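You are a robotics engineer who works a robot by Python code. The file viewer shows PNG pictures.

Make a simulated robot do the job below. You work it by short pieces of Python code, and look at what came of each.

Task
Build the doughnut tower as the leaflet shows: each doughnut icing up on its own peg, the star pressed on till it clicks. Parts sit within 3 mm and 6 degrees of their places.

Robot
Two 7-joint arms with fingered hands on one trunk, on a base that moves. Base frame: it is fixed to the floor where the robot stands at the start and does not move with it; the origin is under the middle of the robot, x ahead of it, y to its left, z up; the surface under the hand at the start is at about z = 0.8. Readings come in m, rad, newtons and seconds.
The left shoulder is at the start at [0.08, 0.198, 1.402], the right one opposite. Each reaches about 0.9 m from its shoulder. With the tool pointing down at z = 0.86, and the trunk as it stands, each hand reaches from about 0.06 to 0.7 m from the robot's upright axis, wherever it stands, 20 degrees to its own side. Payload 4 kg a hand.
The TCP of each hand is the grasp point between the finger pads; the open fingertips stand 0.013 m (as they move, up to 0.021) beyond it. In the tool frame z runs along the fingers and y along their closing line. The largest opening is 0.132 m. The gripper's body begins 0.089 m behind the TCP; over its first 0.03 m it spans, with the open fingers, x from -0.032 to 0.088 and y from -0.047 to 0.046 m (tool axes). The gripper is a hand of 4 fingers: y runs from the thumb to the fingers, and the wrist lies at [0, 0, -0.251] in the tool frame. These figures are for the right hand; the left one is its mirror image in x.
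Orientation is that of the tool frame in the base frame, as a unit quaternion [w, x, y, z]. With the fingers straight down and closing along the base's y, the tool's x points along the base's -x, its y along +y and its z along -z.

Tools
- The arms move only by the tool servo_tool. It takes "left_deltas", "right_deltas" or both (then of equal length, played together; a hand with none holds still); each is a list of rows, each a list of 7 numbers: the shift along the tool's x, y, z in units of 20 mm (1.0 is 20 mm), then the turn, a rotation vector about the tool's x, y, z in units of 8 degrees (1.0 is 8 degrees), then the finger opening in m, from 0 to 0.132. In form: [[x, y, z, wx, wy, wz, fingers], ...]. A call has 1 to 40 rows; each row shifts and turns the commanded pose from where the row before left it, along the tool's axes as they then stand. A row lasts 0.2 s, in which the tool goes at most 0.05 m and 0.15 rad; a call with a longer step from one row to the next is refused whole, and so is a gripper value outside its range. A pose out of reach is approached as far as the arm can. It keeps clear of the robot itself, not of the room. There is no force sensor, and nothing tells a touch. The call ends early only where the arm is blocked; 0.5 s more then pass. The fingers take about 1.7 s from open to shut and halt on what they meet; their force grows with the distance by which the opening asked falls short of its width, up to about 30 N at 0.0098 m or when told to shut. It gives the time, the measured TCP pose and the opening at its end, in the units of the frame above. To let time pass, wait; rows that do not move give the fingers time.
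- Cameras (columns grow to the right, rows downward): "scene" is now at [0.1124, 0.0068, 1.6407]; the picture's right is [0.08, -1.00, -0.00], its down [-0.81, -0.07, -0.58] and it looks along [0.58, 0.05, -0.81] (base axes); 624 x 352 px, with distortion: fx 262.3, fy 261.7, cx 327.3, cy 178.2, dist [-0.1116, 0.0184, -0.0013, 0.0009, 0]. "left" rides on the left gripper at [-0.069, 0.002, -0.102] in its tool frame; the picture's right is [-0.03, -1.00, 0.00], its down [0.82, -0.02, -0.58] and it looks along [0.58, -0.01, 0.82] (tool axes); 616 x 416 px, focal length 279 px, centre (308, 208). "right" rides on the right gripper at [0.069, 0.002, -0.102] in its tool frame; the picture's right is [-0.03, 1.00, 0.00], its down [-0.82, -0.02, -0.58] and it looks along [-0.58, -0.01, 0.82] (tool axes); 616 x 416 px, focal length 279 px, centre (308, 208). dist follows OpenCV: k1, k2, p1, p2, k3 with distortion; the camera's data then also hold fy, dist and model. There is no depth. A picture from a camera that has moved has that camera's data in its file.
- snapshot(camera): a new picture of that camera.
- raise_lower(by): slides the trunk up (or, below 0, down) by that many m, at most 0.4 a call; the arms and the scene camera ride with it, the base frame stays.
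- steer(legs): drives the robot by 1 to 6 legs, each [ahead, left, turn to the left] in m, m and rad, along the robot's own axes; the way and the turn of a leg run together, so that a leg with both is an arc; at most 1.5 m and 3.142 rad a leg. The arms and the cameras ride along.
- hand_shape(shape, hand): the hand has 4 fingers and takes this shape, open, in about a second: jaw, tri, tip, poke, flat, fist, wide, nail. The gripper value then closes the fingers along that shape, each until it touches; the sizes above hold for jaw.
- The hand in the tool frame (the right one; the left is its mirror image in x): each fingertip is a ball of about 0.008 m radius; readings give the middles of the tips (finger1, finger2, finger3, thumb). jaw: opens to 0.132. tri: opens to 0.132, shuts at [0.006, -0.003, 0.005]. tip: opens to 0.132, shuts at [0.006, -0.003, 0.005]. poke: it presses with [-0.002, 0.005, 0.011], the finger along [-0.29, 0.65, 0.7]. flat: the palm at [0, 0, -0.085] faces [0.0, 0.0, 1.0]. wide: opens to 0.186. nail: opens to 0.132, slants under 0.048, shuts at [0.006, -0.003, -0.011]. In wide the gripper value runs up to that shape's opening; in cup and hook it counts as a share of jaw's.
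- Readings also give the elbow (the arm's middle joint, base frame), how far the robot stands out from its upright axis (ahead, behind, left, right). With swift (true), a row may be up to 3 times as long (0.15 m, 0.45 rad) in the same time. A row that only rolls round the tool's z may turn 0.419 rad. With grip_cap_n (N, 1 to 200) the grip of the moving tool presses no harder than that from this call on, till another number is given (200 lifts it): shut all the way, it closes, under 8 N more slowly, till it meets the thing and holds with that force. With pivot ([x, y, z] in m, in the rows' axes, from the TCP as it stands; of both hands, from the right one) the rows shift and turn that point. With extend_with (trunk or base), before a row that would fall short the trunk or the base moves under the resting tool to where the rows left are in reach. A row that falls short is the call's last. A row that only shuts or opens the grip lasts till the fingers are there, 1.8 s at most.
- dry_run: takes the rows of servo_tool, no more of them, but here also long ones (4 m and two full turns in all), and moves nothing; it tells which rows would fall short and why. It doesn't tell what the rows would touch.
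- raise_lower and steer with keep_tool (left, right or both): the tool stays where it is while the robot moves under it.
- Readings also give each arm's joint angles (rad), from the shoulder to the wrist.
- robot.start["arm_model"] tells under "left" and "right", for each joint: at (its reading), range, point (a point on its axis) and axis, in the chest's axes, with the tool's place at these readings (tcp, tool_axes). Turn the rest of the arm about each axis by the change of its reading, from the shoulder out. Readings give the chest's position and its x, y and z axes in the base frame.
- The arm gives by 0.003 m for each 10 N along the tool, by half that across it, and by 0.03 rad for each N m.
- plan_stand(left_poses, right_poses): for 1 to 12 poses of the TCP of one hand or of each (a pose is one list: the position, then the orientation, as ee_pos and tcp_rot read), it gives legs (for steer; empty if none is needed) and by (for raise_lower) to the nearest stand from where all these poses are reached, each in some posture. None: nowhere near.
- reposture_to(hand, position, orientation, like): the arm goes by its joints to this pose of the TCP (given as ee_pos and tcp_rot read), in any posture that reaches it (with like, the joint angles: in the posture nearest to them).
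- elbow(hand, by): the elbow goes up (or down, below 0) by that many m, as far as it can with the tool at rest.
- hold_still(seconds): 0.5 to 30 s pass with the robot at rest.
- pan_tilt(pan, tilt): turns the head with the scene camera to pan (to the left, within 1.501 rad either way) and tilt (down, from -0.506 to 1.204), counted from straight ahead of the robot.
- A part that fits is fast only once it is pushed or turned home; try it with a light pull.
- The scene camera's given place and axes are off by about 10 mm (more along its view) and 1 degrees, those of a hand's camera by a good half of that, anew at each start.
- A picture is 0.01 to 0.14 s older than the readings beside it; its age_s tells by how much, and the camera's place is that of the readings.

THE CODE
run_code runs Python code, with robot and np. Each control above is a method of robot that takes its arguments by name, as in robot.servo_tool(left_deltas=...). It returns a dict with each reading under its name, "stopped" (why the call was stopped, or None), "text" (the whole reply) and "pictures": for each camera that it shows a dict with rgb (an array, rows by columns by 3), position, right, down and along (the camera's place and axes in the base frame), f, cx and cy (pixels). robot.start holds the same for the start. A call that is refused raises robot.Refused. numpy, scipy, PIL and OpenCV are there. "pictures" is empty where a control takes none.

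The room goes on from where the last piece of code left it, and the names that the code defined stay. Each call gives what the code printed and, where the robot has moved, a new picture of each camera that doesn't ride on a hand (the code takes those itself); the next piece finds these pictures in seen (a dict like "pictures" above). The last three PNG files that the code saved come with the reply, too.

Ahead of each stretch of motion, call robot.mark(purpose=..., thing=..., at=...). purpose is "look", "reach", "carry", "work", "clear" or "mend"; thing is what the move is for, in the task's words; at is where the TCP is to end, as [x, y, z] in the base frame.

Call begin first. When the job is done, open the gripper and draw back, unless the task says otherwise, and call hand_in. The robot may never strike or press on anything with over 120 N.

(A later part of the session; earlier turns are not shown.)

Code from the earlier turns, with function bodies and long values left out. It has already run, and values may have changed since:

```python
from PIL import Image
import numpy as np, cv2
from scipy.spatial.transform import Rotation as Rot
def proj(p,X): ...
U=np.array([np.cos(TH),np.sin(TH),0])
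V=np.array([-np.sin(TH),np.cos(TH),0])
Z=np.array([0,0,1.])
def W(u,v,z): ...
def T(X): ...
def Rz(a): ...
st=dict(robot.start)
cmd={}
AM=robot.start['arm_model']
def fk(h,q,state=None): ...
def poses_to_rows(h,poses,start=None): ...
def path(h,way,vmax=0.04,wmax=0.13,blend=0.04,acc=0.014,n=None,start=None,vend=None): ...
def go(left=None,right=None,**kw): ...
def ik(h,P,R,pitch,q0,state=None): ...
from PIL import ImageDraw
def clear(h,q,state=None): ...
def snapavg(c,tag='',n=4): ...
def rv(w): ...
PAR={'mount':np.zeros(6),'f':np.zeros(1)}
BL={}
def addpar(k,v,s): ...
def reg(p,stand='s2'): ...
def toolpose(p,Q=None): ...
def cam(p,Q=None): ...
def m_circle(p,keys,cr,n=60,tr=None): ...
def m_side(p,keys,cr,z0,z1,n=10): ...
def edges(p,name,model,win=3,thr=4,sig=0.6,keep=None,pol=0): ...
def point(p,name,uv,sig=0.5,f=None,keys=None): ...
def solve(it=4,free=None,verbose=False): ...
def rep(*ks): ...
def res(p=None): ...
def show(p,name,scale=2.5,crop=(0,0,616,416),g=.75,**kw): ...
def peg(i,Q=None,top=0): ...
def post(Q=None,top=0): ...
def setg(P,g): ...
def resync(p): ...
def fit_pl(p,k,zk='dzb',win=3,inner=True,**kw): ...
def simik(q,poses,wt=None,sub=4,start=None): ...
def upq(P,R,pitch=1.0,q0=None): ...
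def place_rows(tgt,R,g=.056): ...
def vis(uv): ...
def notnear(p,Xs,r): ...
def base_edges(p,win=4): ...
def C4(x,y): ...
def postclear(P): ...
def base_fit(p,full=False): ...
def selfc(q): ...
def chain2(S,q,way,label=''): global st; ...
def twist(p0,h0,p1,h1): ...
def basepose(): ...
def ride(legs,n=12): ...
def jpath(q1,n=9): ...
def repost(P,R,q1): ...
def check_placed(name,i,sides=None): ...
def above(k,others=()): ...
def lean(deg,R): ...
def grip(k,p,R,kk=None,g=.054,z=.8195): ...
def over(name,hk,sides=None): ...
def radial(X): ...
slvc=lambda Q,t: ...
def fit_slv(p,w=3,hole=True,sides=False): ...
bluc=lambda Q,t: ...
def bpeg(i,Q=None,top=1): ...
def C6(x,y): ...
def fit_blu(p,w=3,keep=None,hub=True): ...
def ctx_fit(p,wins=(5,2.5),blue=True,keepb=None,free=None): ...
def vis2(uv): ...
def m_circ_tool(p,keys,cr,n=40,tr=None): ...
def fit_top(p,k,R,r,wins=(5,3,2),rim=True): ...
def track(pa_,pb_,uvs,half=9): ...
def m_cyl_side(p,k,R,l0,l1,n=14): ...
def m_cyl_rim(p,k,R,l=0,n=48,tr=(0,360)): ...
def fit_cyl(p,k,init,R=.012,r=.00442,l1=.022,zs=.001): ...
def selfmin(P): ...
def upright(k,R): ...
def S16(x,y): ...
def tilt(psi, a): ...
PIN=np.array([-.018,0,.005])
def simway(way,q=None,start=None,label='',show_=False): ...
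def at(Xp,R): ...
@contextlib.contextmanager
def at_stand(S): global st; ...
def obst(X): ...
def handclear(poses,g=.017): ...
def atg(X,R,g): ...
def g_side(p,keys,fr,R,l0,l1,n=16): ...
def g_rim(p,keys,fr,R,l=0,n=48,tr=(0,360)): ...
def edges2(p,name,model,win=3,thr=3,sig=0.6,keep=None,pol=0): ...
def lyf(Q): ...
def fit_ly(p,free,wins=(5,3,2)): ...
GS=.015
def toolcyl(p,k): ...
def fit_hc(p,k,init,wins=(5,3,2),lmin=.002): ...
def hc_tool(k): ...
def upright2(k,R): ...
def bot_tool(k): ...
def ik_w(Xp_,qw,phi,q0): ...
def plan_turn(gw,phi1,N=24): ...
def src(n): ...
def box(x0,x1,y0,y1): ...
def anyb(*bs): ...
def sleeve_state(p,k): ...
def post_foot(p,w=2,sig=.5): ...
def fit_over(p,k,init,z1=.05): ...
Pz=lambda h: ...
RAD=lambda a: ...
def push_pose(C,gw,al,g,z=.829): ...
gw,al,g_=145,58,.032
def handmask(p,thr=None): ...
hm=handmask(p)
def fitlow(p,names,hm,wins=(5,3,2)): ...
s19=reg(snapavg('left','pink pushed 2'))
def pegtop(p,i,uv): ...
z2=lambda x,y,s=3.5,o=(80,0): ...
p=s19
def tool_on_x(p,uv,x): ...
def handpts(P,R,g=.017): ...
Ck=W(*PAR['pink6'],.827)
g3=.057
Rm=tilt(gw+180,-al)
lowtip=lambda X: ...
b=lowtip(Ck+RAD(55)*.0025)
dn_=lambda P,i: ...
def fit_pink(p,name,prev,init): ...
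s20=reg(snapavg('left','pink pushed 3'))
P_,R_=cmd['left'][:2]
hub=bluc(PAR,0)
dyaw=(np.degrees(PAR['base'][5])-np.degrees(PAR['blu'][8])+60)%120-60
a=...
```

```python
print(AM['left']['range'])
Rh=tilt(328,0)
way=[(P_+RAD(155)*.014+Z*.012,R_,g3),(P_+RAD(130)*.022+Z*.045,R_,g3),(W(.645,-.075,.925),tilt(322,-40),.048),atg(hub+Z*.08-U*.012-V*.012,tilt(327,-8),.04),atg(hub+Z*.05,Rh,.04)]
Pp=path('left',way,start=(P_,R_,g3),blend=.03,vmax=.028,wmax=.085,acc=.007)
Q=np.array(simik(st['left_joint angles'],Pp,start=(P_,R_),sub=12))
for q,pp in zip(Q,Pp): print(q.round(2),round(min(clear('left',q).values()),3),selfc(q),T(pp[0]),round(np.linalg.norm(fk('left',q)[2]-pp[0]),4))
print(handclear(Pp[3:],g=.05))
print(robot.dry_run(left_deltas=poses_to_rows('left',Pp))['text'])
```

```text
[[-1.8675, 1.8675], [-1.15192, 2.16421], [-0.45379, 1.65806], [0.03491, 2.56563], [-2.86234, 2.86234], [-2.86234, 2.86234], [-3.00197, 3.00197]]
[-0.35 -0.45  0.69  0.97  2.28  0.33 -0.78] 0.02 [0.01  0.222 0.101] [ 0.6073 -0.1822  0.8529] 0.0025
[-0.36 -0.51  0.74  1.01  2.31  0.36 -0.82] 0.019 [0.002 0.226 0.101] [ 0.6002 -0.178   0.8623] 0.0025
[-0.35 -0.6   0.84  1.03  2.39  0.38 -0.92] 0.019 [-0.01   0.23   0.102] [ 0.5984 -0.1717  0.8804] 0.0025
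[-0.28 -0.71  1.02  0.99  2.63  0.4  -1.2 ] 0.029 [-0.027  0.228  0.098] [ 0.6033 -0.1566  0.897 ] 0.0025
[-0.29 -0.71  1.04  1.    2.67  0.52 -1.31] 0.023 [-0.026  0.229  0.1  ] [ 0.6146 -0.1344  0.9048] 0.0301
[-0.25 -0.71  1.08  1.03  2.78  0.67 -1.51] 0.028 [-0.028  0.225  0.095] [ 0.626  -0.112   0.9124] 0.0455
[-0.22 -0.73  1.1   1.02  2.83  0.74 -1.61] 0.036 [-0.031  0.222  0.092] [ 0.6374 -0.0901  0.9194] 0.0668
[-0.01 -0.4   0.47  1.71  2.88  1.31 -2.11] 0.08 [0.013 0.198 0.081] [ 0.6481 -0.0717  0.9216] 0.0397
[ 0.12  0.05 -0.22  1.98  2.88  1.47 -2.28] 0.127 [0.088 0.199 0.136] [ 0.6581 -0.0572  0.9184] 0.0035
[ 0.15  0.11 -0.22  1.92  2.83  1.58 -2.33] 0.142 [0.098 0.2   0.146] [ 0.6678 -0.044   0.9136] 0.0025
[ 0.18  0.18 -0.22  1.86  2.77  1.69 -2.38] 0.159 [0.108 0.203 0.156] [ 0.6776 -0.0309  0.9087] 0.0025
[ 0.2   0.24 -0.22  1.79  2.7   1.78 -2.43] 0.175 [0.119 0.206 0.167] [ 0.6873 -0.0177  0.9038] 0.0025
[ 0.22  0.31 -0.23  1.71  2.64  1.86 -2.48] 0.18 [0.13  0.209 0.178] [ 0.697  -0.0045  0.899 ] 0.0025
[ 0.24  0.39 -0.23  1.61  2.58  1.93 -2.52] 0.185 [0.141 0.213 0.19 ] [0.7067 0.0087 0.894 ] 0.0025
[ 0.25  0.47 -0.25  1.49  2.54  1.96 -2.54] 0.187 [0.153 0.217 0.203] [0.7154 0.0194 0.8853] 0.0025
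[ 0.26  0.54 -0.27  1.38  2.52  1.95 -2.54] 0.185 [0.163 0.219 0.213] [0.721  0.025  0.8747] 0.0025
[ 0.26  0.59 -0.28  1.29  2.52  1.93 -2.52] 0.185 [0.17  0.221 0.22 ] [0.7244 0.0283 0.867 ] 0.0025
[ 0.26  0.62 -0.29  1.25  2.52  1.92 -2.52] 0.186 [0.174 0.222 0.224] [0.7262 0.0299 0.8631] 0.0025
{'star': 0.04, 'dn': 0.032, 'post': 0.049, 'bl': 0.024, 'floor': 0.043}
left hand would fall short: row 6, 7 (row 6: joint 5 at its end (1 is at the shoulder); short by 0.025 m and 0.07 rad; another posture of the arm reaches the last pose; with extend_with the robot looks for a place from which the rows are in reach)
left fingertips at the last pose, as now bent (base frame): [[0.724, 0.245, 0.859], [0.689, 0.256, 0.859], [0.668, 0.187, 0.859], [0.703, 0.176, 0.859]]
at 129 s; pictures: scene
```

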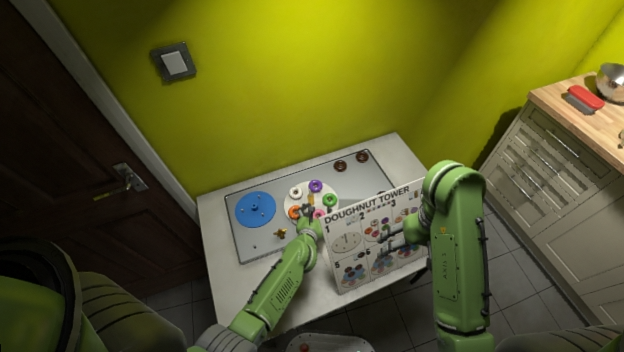

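```python
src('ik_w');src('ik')
def wristpath(Xs,q1,Rend,g0,g1,t0=.15,t1=.9,q0=None,Rstart=None):
    """Xs: pinch-point positions per row; wrist joints run evenly from q0 to q1 between t0 and t1 of the way's length"""
    q0=np.array(st['left_joint angles'] if q0 is None else q0);Rs=cmd['left'][1] if Rstart is None else Rstart
    N=len(Xs);out=[];q=q0;Qs=[];d0=Rot.from_matrix(Rs@fk('left',q0)[3].T).as_rotvec()
    for i,X in enumerate(Xs):
        t=np.clip(((i+1)/N-t0)/(t1-t0),0,1);s=.5*t+.5*(.5-.5*np.cos(np.pi*t))
        q=ik_w(X,q0[4:]+(q1[4:]-q0[4:])*s,q0[1:4].sum()+(q1[1:4].sum()-q0[1:4].sum())*s,q);R=rv(d0*(1-s))@fk('left',q)[3];Qs.append(q)
        out.append([X,R,g0+(g1-g0)*s,s])
    d1=Rot.from_matrix(Rend@out[-1][1].T).as_rotvec()
    return [(X-rv(d1*s)@R@PIN,rv(d1*s)@R,g) for X,R,g,s in out],Qs
X0=P_+R_@PIN;I3=np.eye(3)
Xs=[x[0] for x in path('left',[(X0+RAD(155)*.014+Z*.012,I3,0),(X0+RAD(120)*.02+Z*.04,I3,0),(W(.66,-.07,.925),I3,0),(hub+Z*.085-U*.01-V*.012,I3,0),(hub+Z*.05,I3,0)],start=(X0,I3,0),blend=.03,vmax=.022,acc=.006)]
Pe=atg(hub+Z*.05,Rh,.04)
q1,e=ik('left',Pe[0],Rh,1.4,[.26,.3,.6,.5,2.6,1.7,-2.4]);print(q1.round(2),e)
Pp,Qs=wristpath(Xs,q1,Rh,g3,.04,t0=.15,t1=.92)
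Q=np.array(simik(st['left_joint angles'],Pp,start=(P_,R_),sub=12))
for q,pp,pr in zip(Q,Pp,[cmd['left']]+Pp): print(q.round(2),round(min(clear('left',q).values()),3),selfc(q),T(pp[0]),round(np.linalg.norm(fk('left',q)[2]-pp[0]),4),round(np.linalg.norm(Rot.from_matrix(pr[1].T@pp[1]).as_rotvec()),3))
print(handclear(Pp[3:],g=.05))
print(robot.dry_run(left_deltas=poses_to_rows('left',Pp))['text'])
```

```text
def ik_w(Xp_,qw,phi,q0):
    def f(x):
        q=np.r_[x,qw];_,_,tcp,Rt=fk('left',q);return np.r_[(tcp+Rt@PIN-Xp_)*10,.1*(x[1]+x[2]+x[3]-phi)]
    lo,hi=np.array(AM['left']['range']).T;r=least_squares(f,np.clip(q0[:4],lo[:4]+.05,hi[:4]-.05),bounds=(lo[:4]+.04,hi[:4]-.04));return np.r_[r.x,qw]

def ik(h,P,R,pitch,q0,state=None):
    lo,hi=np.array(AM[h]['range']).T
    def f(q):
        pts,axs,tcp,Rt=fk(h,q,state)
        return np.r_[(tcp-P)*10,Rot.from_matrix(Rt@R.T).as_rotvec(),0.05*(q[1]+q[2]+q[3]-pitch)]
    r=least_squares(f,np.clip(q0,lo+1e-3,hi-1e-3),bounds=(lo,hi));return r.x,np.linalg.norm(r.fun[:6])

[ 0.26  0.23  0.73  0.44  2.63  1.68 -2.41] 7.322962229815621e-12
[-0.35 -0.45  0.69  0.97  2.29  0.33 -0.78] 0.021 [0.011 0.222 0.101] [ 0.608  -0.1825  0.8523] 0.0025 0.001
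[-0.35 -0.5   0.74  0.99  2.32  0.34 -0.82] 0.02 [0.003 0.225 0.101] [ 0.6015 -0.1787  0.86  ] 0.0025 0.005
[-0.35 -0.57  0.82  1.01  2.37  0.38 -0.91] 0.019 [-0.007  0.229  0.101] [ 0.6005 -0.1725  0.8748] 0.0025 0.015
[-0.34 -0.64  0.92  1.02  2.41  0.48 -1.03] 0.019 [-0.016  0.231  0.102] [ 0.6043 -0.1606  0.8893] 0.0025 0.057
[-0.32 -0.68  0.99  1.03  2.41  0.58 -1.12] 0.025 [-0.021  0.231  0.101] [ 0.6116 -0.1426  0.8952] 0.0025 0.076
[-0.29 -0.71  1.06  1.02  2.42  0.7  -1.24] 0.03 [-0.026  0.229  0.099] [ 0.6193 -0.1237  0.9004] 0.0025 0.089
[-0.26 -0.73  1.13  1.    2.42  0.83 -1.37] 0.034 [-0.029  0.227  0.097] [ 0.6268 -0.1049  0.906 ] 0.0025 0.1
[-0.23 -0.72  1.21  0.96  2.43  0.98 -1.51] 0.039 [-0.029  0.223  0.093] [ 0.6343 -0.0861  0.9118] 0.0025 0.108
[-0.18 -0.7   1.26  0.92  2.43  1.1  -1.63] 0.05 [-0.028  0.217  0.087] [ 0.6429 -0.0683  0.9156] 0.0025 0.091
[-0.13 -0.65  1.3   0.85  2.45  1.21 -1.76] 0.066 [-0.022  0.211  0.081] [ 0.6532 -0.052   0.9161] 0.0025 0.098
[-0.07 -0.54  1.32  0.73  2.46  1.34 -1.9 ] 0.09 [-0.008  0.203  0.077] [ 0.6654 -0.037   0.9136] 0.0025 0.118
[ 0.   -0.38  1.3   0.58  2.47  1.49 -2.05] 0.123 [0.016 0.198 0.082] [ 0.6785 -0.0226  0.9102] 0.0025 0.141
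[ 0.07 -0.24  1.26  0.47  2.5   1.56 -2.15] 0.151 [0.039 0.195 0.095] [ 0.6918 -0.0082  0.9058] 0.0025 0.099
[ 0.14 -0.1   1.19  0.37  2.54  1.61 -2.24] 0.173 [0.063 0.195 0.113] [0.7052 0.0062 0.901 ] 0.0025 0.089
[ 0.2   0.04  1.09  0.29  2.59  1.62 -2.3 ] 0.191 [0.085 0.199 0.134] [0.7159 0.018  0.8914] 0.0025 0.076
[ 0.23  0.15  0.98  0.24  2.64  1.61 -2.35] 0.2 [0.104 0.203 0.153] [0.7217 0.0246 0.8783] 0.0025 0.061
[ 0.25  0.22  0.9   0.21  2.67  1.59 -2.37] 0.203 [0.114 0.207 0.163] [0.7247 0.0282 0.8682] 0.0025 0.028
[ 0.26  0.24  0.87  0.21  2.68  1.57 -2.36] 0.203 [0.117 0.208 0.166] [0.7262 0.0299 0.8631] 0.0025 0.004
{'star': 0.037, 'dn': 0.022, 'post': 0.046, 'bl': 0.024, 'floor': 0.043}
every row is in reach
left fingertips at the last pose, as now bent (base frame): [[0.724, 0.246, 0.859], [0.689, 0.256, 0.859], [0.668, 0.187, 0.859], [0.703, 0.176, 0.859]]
at 129 s; pictures: scene
```

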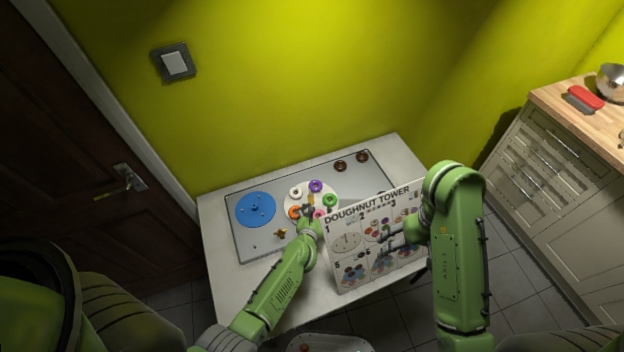

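```python
robot.mark(purpose='clear',thing='pink doughnut',at=[float(x) for x in Pp[4][0]])
go(left=Pp[:5])
s21=reg(snapavg('left','ring check'));p=s21
addpar(p['k'],PAR[s20['k']].copy(),[.0015,.0015,.0012,.004,.004,.004])
show(p,'a.png',2.5,pts=[peg(i,top=t) for i in range(5) for t in (1,)]+[post(top=1)])
```

```text
left uvz [ 0.6132 -0.1442  0.8955] err mm [ 1.6 -1.6  0.3] deg [-0.05 -0.17 -0.46] grip 0.0546 q [-0.314, -0.688, 0.997, 1.019, 2.419, 0.565, -1.126] elbow [0.2317 0.1588 1.1541] t 130.2
at 130 s; pictures: scene, a.png
```

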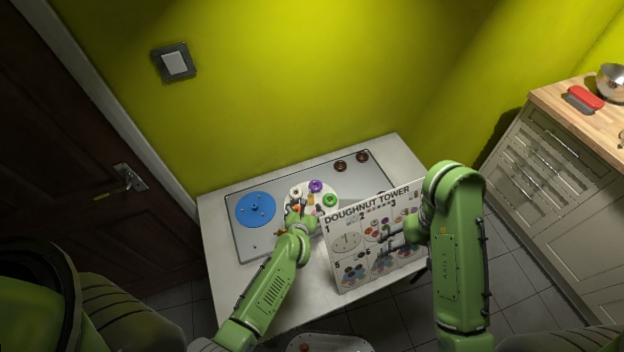

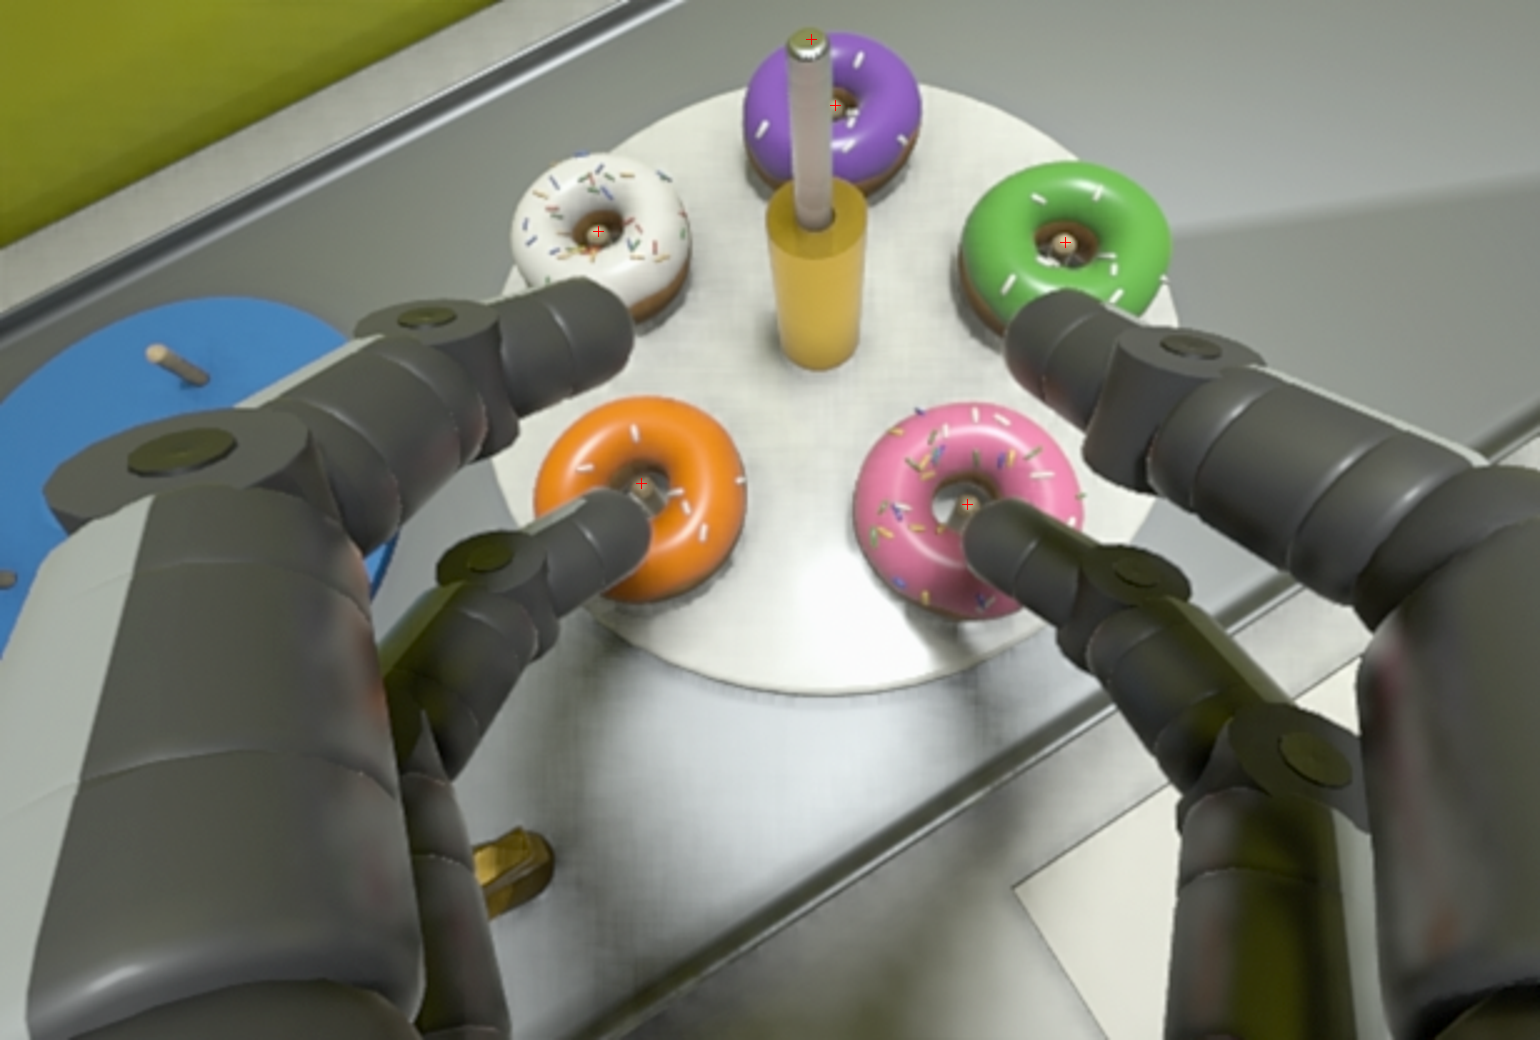

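```python
p=s21
def polymask(polys,s=2.5):
    im=Image.new('L',(616,416),255);d=ImageDraw.Draw(im)
    for poly in polys: d.polygon([(x/s,y/s) for x,y in poly],fill=0)
    m=np.array(im)>0
    return lambda uv:m[np.clip(uv[:,1].round().astype(int),0,415),np.clip(uv[:,0].round().astype(int),0,615)]
hm2=polymask([[(0,1040),(0,600),(40,470),(340,320),(480,285),(590,265),(645,320),(640,365),(535,425),(400,560),(430,560),(520,510),(620,478),(662,520),(650,575),(570,630),(460,790),(520,1040)],[(1540,1040),(1540,450),(1270,350),(1070,280),(995,330),(1000,385),(1080,450),(1170,520),(1150,540),(1020,490),(955,525),(960,580),(1050,635),(1170,820),(1160,1040)],[(780,30),(835,30),(840,175),(875,200),(865,375),(775,375),(758,200),(788,175)]])
names={'white5':('white4',3),'purple5':('purple2',2),'pink8':('pink7',0),'green5':('green4',1),'orange5':('orange4',4)}
for n,(o,i) in names.items(): addpar(n,PAR[o].copy(),.004)
nn=notnear(p,[peg(i)+Z*.0126 for i in range(5)],.03)
for i,uv in ((3,(598,233)),(1,(1064,242)),(0,(968,504)),(4,(642,485))): pegtop(p,i,z2(*uv,2.5,(0,0)))
for w in (4,3,2):
    edges(p,'plate',m_circle(p,['base'],lambda Q:(post(Q),Q['base'][3]),240),w,sig=1.0,keep=lambda uv:hm2(uv)&nn(uv)&(uv[:,1]<250))
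    edges(p,'postside',m_side(p,['base'],lambda Q:(post(Q),Q['base'][9]),.056,.088,12),min(w,3),sig=.6)
    for n in names: fit_pl(p,n,win=w,inner=False,keep=hm2)
    solve(2,free=[p['k']]+list(names))
rep(p['k']);res(p)
for n,(o,i) in names.items(): print(n,((PAR[n]-T(peg(i))[:2])*1000).round(1))
show(p,'a.png',4,(180,0,490,290),pts=[peg(i,top=t) for i in range(5) for t in (1,)]+[post(top=1)])
```

```text
shot63 [-1.4  1.2 -0.5 -1.1  0.6 -0.1] +- [0.2 0.2 0.3 1.3 1.9 1.9]
{(63, 'peg3'): (1, 0.12), (63, 'peg1'): (1, 0.15), (63, 'peg0'): (1, 0.16), (63, 'peg4'): (1, 0.09), (63, 'plate'): (47, 0.05), (63, 'postside'): (24, 0.54), (63, 'white5'): (52, 0.42), (63, 'purple5'): (48, 0.26), (63, 'pink8'): (59, 0.45), (63, 'green5'): (53, 0.22), (63, 'orange5'): (58, 0.3)}
white5 [ 0.3 -0.3]
purple5 [0.8 1. ]
pink8 [ 0.5 -0.2]
green5 [-0.8  0.4]
orange5 [-1.2  1.5]
at 130 s; pictures: a.png
```

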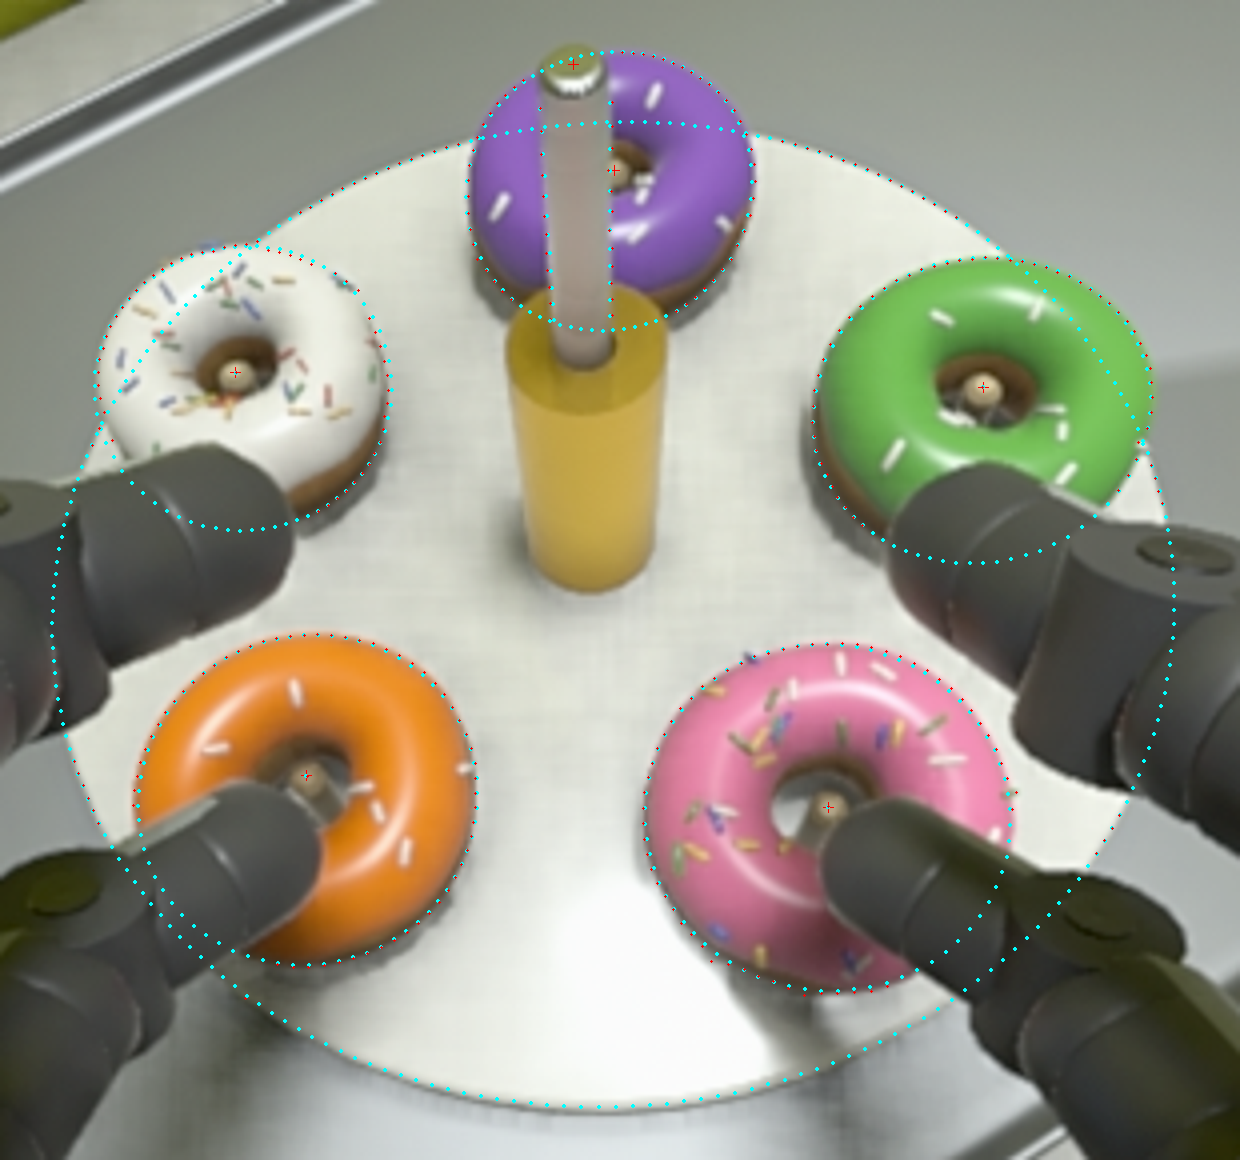

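```python
robot.mark(purpose='reach',thing='blue tier',at=[float(x) for x in atg(hub+Z*.013,Rh,0)[0]])
mid=(Pp[4][0]*.55+Pp[5][0]*.45,Pp[4][1]@rv(Rot.from_matrix(Pp[4][1].T@Pp[5][1]).as_rotvec()*.45),Pp[5][2])
go(left=[mid]+Pp[5:])
s22=reg(snapavg('left','above hub'));p=s22
addpar(p['k'],np.zeros(6),[.002,.002,.001,.004,.004,.004])
show(p,'a.png',2.5,pts=[bpeg(i) for i in range(3)]+[bluc(PAR,1),post(top=1)])
```

```text
left uvz [0.7281 0.0267 0.8629] err mm [ 1.9 -3.1 -0.2] deg [ 0.12 -0.3  -0.35] grip 0.0401 q [0.253, 0.211, 0.892, 0.239, 2.665, 1.593, -2.368] elbow [0.4438 0.093  1.2178] t 133.4
at 133 s; pictures: scene, a.png
```

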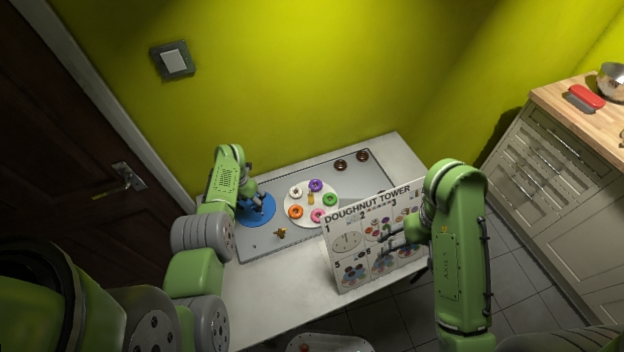

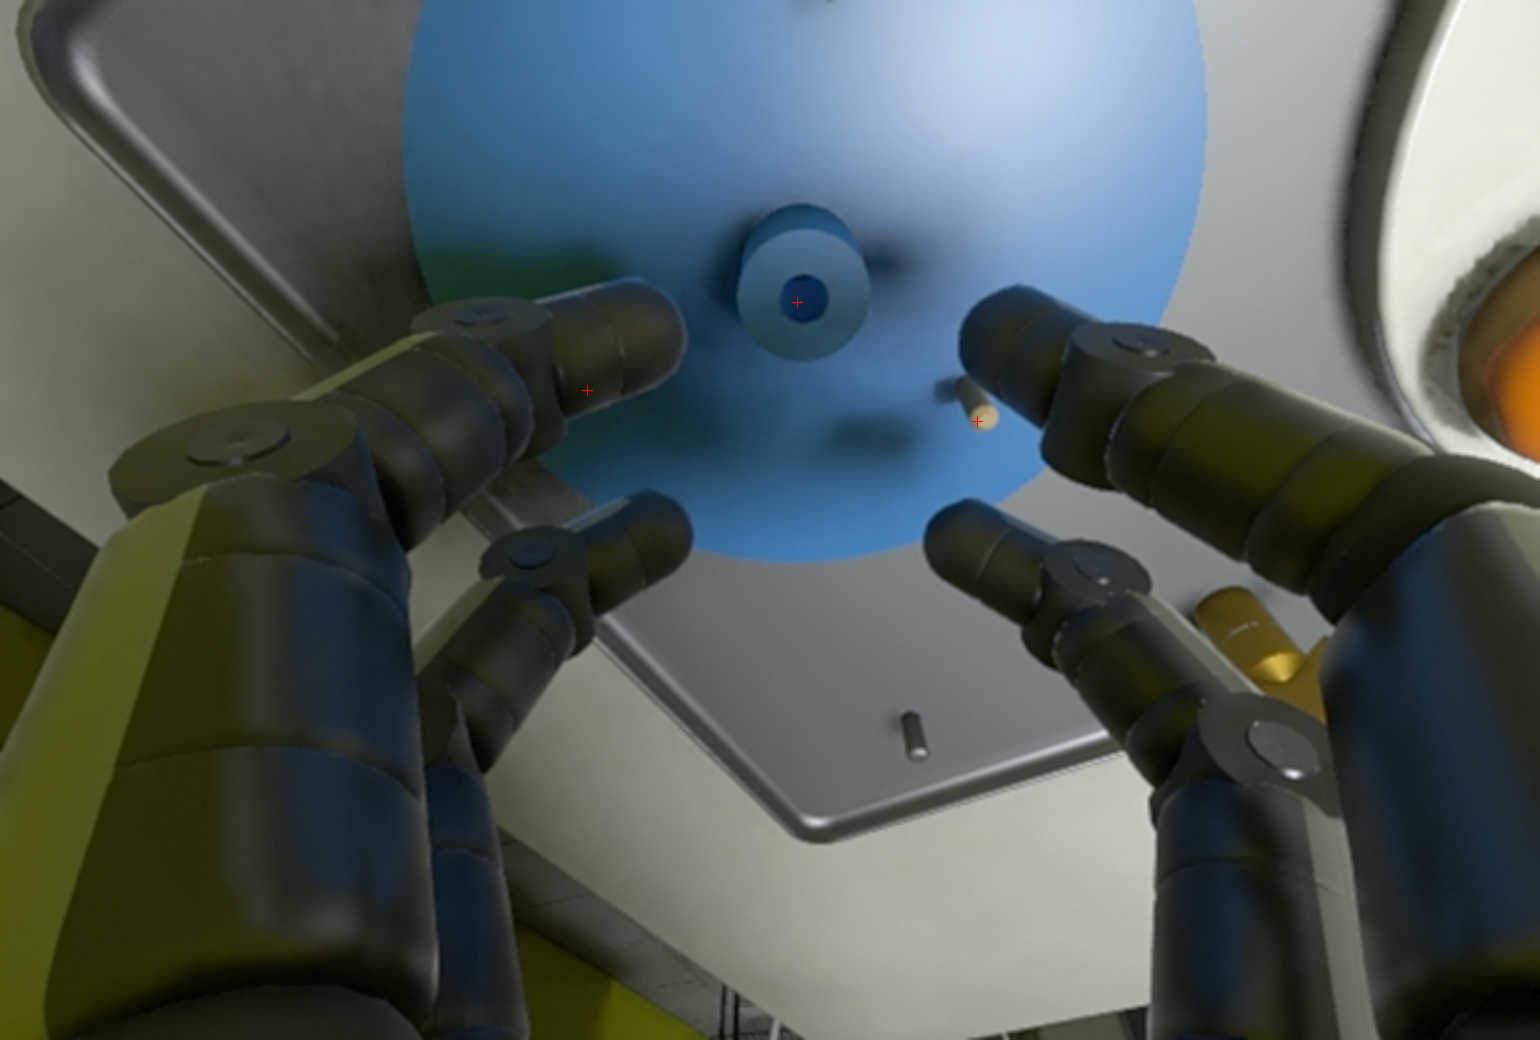

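```python
p=s22
hm3=polymask([[(0,1040),(0,600),(100,460),(400,310),(530,285),(650,268),(698,320),(690,375),(575,425),(500,490),(570,515),(660,480),(705,520),(695,570),(600,640),(490,790),(530,1040)],[(1540,1040),(1540,450),(1220,345),(1020,275),(950,325),(960,385),(1035,450),(1120,520),(1060,530),(980,488),(912,525),(920,580),(1020,640),(1150,820),(1150,1040)]])
def fit_tier(p,hm,pegs=(),free=None,wins=(5,3,2)):
    for i,uv in pegs: point(p,'bpeg%d'%i,uv,sig=.4,f=lambda Q,i=i:bpeg(i,Q),keys=['blu','zt'])
    for w in wins:
        edges(p,'blurim',m_circle(p,['blu','zt'],lambda Q:(bluc(Q,0),Q['blu'][3]),150),w,sig=.8,keep=hm)
        edges(p,'hubhole',m_circle(p,['blu','zt'],lambda Q:(bluc(Q,1),Q['blu'][6]),20),min(w,3),sig=.6)
        edges(p,'hubrim',m_circle(p,['blu','zt'],lambda Q:(bluc(Q,1),Q['blu'][5]),40),min(w,4),thr=2,sig=.6,keep=hm)
        solve(2,free=free or [p['k']])
    rep(p['k']);res(p)
print([proj(cam(p),bpeg(i))[0].round(0) for i in range(3)])
fit_tier(p,hm3,pegs=[(0,z2(984,417,2.5,(0,0)))])
P_,R_=toolpose(p);print('hub in tool',(R_.T@(bluc(PAR,1)-P_)*1000).round(1),'axis',(R_.T@-Z).round(4))
show(p,'a.png',3.5,(140,0,500,260),pts=[bpeg(i) for i in range(3)]+[bluc(PAR,1)])
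resync(p);Pg=atg(hub+Z*.0135,Rh,.036)
go(left=path('left',[(Pg[0]+Z*.022,Rh,.038),Pg],vmax=.012,acc=.005))
s23=reg(snapavg('left','at hub'));p=s23
addpar(p['k'],PAR[s22['k']].copy(),[.002,.002,.001,.004,.004,.004])
fit_tier(p,hm3)
P_,R_=toolpose(p);print('hub in tool',(R_.T@(bluc(PAR,1)-P_)*1000).round(1),'axis',(R_.T@-Z).round(4))
show(p,'b.png',2.5,pts=[bpeg(i) for i in range(3)]+[bluc(PAR,1)])
```

```text
[array([391., 168.]), array([331.,  -9.]), array([235., 156.])]
shot64 [-0.3  1.3 -0.   0.2  0.7 -1.8] +- [0.1 0.1 0.1 1.4 1.6 3.2]
{(64, 'bpeg0'): (1, 0.24), (64, 'blurim'): (64, 0.13), (64, 'hubhole'): (20, 1.06), (64, 'hubrim'): (40, 0.18)}
hub in tool [-15.7   1.4  32.6] axis [ 0.0017 -0.0036  1.    ]
left uvz [0.7256 0.0294 0.8267] err mm [-0.6 -0.5  0.1] deg [-0.15 -0.06  0.22] grip 0.036 q [0.264, 0.298, 0.717, 0.232, 2.719, 1.477, -2.327] elbow [0.4538 0.0935 1.2109] t 134.7
shot65 [ 0.5  0.6  0.2 -2.8 -2.1 -1.8] +- [0.1 0.1 0.1 1.  1.2 4. ]
{(65, 'blurim'): (55, 0.11), (65, 'hubhole'): (20, 1.35), (65, 'hubrim'): (40, 0.19)}
hub in tool [-17.7  -0.6  -3.9] axis [0.0055 0.0049 1.    ]
at 135 s; pictures: scene, a.png, b.png
```

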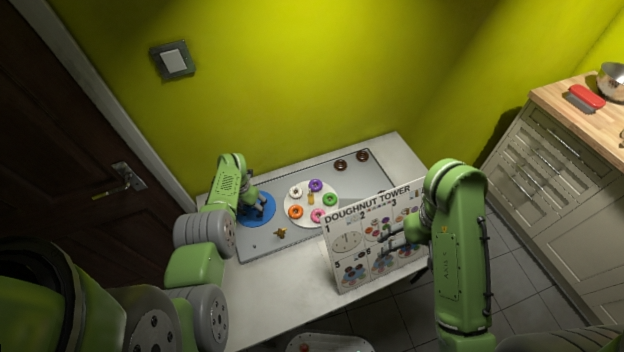

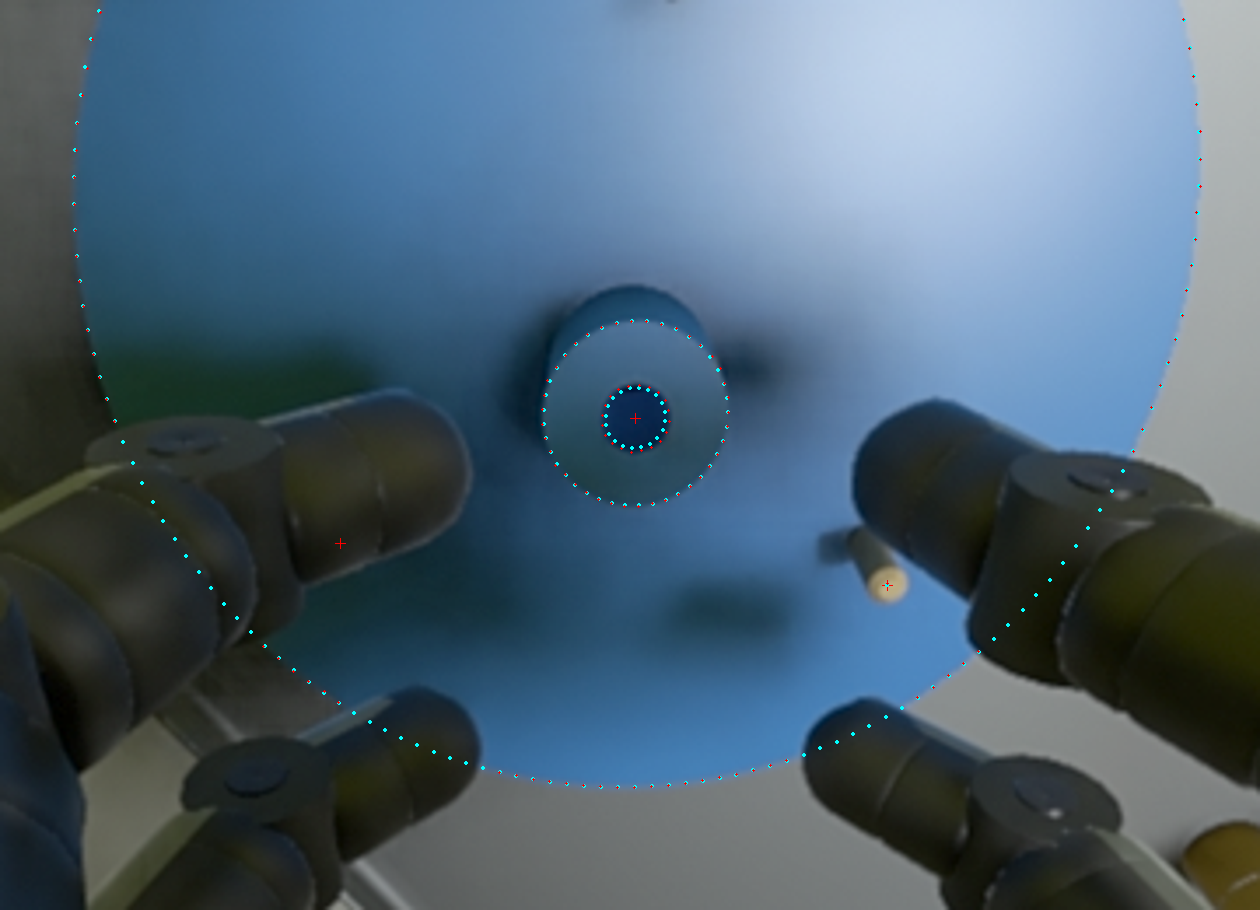

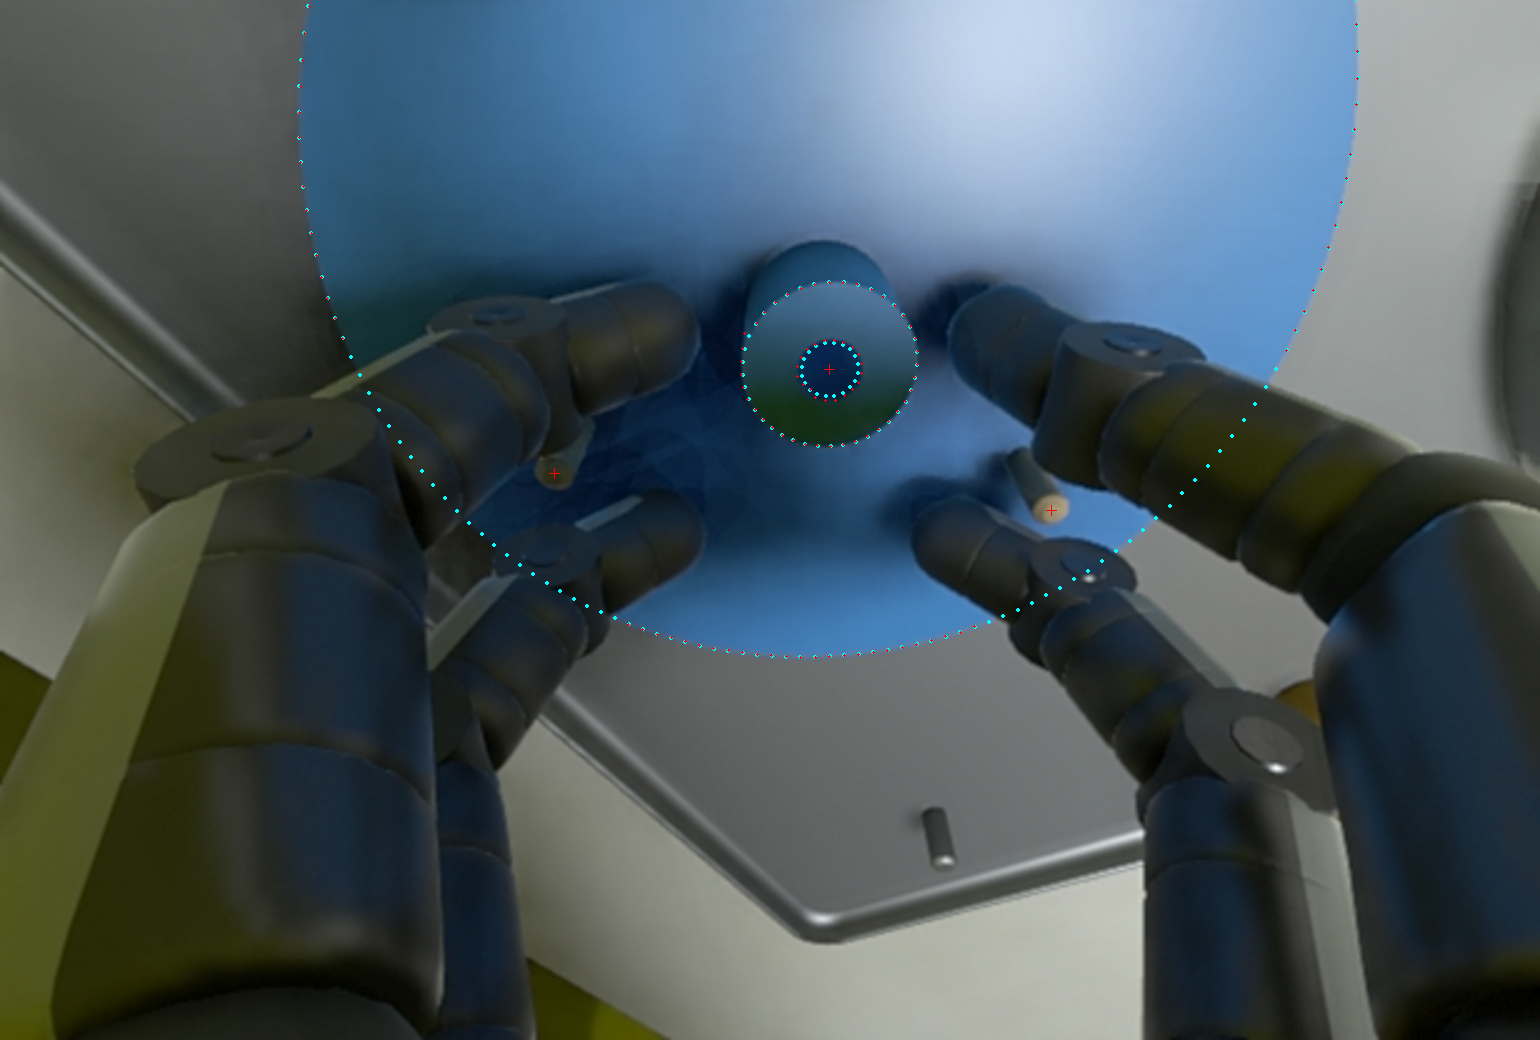

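```python
PAR['blu'][6]=.00442
resync(s23);P_,R_=cmd['left'][:2];Pc=P_+R_@np.array([.0003,-.0004,0])
robot.mark(purpose='carry',thing='blue tier',at=[float(x) for x in atg(post()+Z*.069,Rz(np.radians(dyaw))@Rh,0)[0]])
go(left=[(Pc,R_,.026),(Pc,R_,GS),(Pc,R_,GS)]+[(Pc+Z*h,R_,GS) for h in (.003,.009,.018,.028,.035)],grip_cap_n=25)
s24=reg(snapavg('left','tier lifted'));p=s24
def tier_tool(Q,k):
    q=Q[k];Rt=rv(np.r_[q[3],q[4],0])@Rz(q[5]);return q[:3],Rt      # origin: middle of the disc's top; z: down the axis; x: toward the peg under the camera
def tier_w(p,Q,k):
    P_,R_=toolpose(p,Q);o,Rt=tier_tool(Q,k);return P_+R_@o,R_@Rt
def tcirc(p,k,r,h,n):
    t=np.linspace(0,2*np.pi,n,endpoint=False);e=np.c_[np.cos(t),np.sin(t),0*t];o,Rt=tier_w(p,PAR,k)
    def f(Q): o,Rt=tier_w(p,Q,k);return o+(e*r-np.array([0,0,h]))@Rt.T
    return [k],f,e@Rt.T,np.cross(Rt[:,2],e@Rt.T)
def tpeg(p,k,j,Q=None):
    Q=Q or PAR;o,Rt=tier_w(p,Q,k);a=np.pi+j*2*np.pi/3;b=Q['blu'];return o+Rt@np.array([b[7]*np.cos(a),b[7]*np.sin(a),-b[9]])
def fit_ht(p,k,init,hm,pegs=(),wins=(5,3,2)):
    addpar(k,init,[.004,.004,.004,.1,.1,.1]);b=PAR['blu']
    for j,uv in pegs: point(p,k+'peg%d'%j,uv,sig=.4,f=lambda Q,j=j:tpeg(p,k,j,Q),keys=[k])
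    for w in wins:
        edges2(p,k+'rim',tcirc(p,k,b[3],0,150),w,sig=.8,keep=hm);edges2(p,k+'hub',tcirc(p,k,b[5],b[4],40),min(w,4),thr=2,keep=hm);edges2(p,k+'hole',tcirc(p,k,b[6],b[4],20),min(w,3));solve(2,free=[k])
    rep(k);print('deg',np.degrees(PAR[k][3:]).round(2));res(p)
fit_ht(p,'t24',[-.018,0,.0186,0,0,np.radians(3.4)],hm3)
show(p,'b.png',2.5,pts=[tpeg(p,'t24',j) for j in range(3)])
```

```text
left uvz [0.7268 0.0287 0.8608] err mm [ 0.5 -1.4 -0.8] deg [0.3  0.16 0.17] grip 0.0153 q [0.26, 0.202, 0.862, 0.293, 2.663, 1.62, -2.379] elbow [0.4408 0.0972 1.2127] t 137.3
t24 [-17.4   0.1  20.6   7.6 -11.5  60.6] +- [ 0.1  0.   0.1  1.1  1.5 99.9]
deg [ 0.44 -0.66  3.47]
{(66, 't24rim'): (49, 0.19), (66, 't24hub'): (40, 0.2), (66, 't24hole'): (20, 0.24)}
at 137 s; pictures: scene, b.png
```

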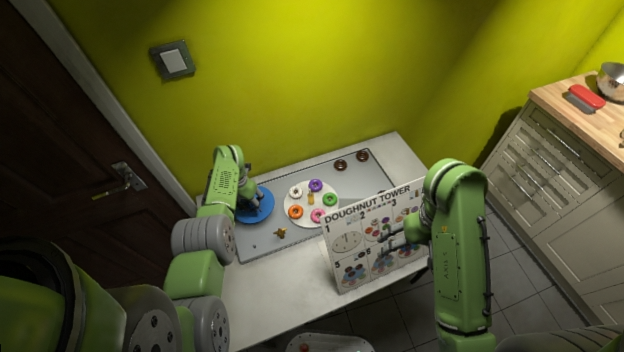

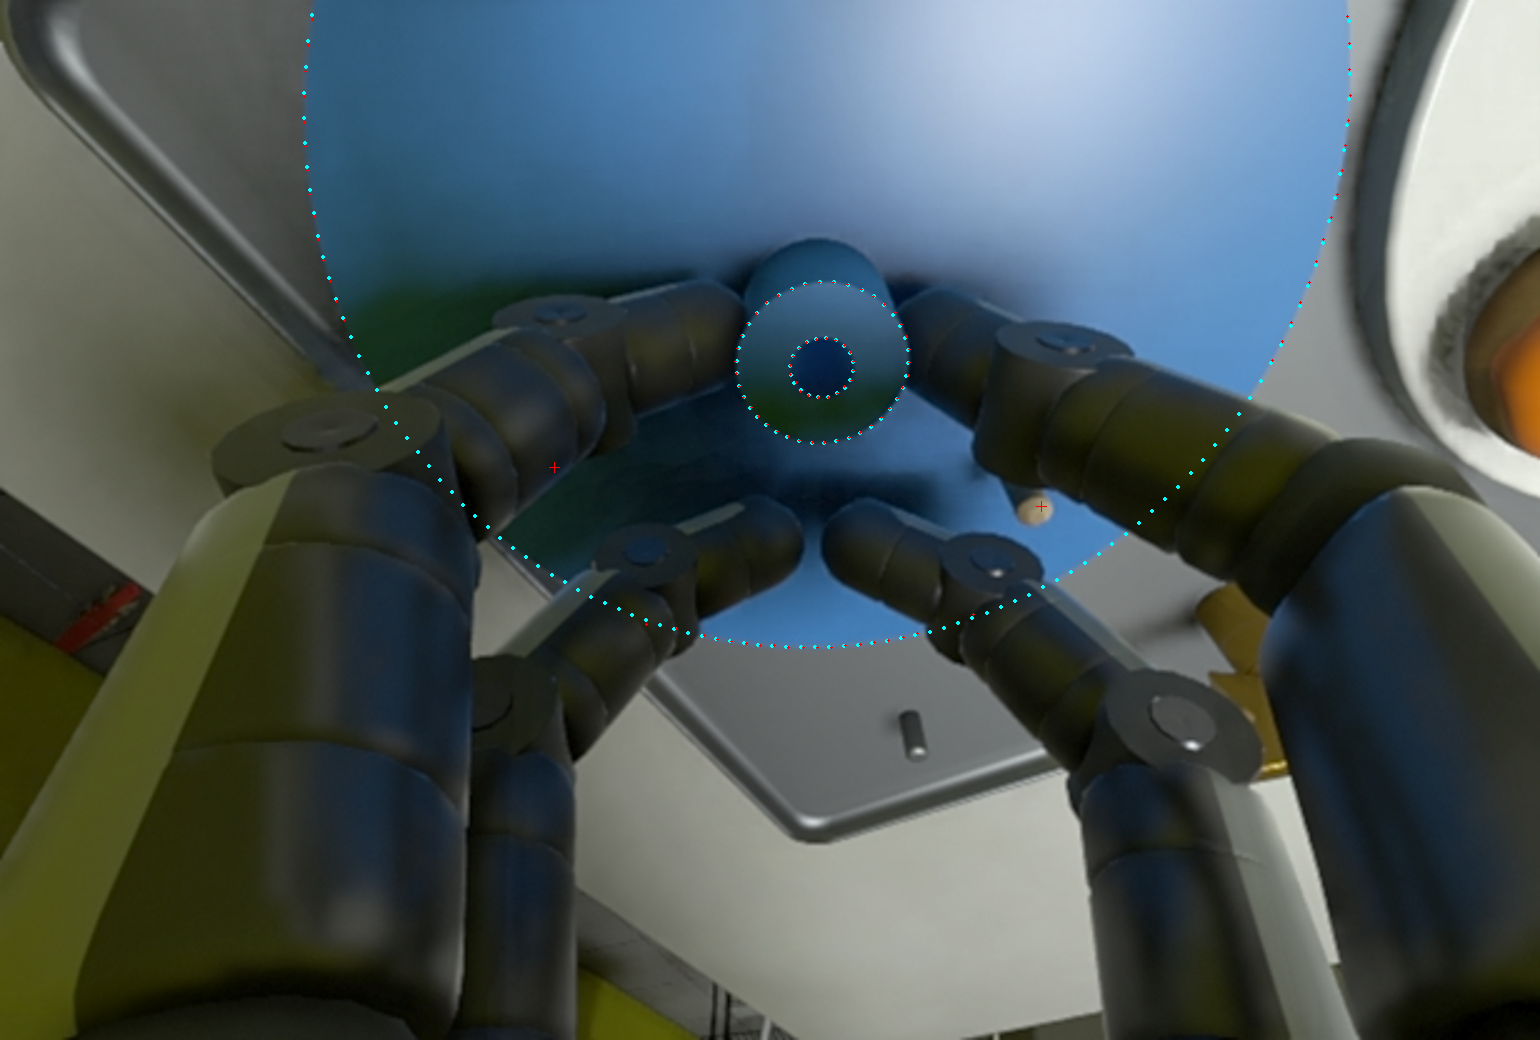

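```python
fit_ht(s24,'t24',PAR['t24'].copy(),hm3,pegs=[(2,z2(1035,509,2.5,(0,0)))] if np.linalg.norm(proj(cam(s24),tpeg(s24,'t24',2))[0]-[414,203])<10 else [(1,z2(1035,509,2.5,(0,0)))],wins=(2,))
JP=[int(k[1][-1]) for k in BL if k[0]==s24['id'] and 'peg' in k[1]][0];print(JP)
TT=.0043
def tier_goal(k,h,off=np.zeros(3),dy=0):
    """tool pose that holds the tier level, its underside h over the post's top, a peg toward the pink one"""
    o,Rt=tier_tool(PAR,k);a=PAR['base'][5]+2*np.pi/3+np.radians(dy)      # peg 0 of the held tier points this way
    x=-(np.cos(a)*U+np.sin(a)*V);Rw=np.c_[x,np.cross(-Z,x),-Z];R=Rw@Rt.T
    return post(top=1)+off+Z*(h+TT)-R@o,R,GS
G=tier_goal('t24',.012);print(T(G[0]),np.degrees(np.arctan2(*(-T(G[1][:,0]))[1::-1])))
d=(hub-post())*[1,1,0];d/=np.linalg.norm(d)
G1=tier_goal('t24',.014,d*.10,dy=10)
P_,R_=cmd['left'][:2]
way=[(P_+Z*.05-d*.005,R_,GS),(G1[0]+d*.05-Z*.003,tier_goal('t24',.014,dy=17)[1],GS),G1]
qa=simway(way,start=(P_,R_,GS),label='lift');qb=simway([G],q=qa,start=G1,label='over');qc=simway([(G[0]-Z*.055,G[1],GS)],q=qb,start=G,label='down')
Pp=path('left',way,vmax=.018,acc=.005,blend=.035);print(len(Pp))
go(left=Pp)
s25=reg(snapavg('left','tier beside post'));p=s25
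addpar(p['k'],[-.0005,.001,0,0,0,0],[.001,.001,.001,.004,.004,.004])
fit_ht(p,'t25',PAR['t24'].copy(),hm3)
show(p,'b.png',2.5,pts=[tpeg(p,'t25',j) for j in range(3)]+[post(top=1)]+[peg(i,top=1) for i in range(5)])
```

```text
t24 [-17.4   0.1  20.6   7.5 -12.   84.7] +- [0.1 0.  0.1 1.1 1.5 4.4]
deg [ 0.43 -0.69  4.85]
{(66, 't24rim'): (49, 0.17), (66, 't24hub'): (40, 0.16), (66, 't24hole'): (20, 0.26), (66, 't24peg1'): (1, 0.62)}
1
[ 0.6656 -0.1678  0.9439] -55.651457162609084
lift 6 end [ 0.03  0.13  1.13  0.28  2.53  1.87 -2.5 ] err 0.002 leaf 0.167 self [0.095 0.201 0.144] q5 2.53 2.65 q6min 1.66 q7 -2.5 -2.4 maxstep 0.1
over 5 end [-0.16  0.29  0.98  0.24  2.55  1.83 -2.47] err 0.002 leaf 0.128 self [0.102 0.198 0.149] q5 2.53 2.55 q6min 1.83 q7 -2.5 -2.47 maxstep 0.06
down 3 end [-0.16  0.37  0.77  0.24  2.63  1.66 -2.39] err 0.002 leaf 0.098 self [0.128 0.19  0.169] q5 2.57 2.63 q6min 1.66 q7 -2.45 -2.39 maxstep 0.1
12
left uvz [ 0.6956 -0.0752  0.9457] err mm [ 1.3 -0.5 -0.2] deg [0.27 0.27 0.29] grip 0.0162 q [0.03, 0.143, 1.107, 0.291, 2.524, 1.888, -2.505] elbow [0.4215 0.0575 1.2442] t 140.2
t25 [-17.8   0.1  20.8   0.7 -43.4  82.8] +- [  0.1   0.    0.1   1.1   1.6 100. ]
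deg [ 0.04 -2.49  4.75]
{(67, 't25rim'): (50, 0.22), (67, 't25hub'): (40, 0.2), (67, 't25hole'): (20, 0.16)}
at 140 s; pictures: scene, b.png
```

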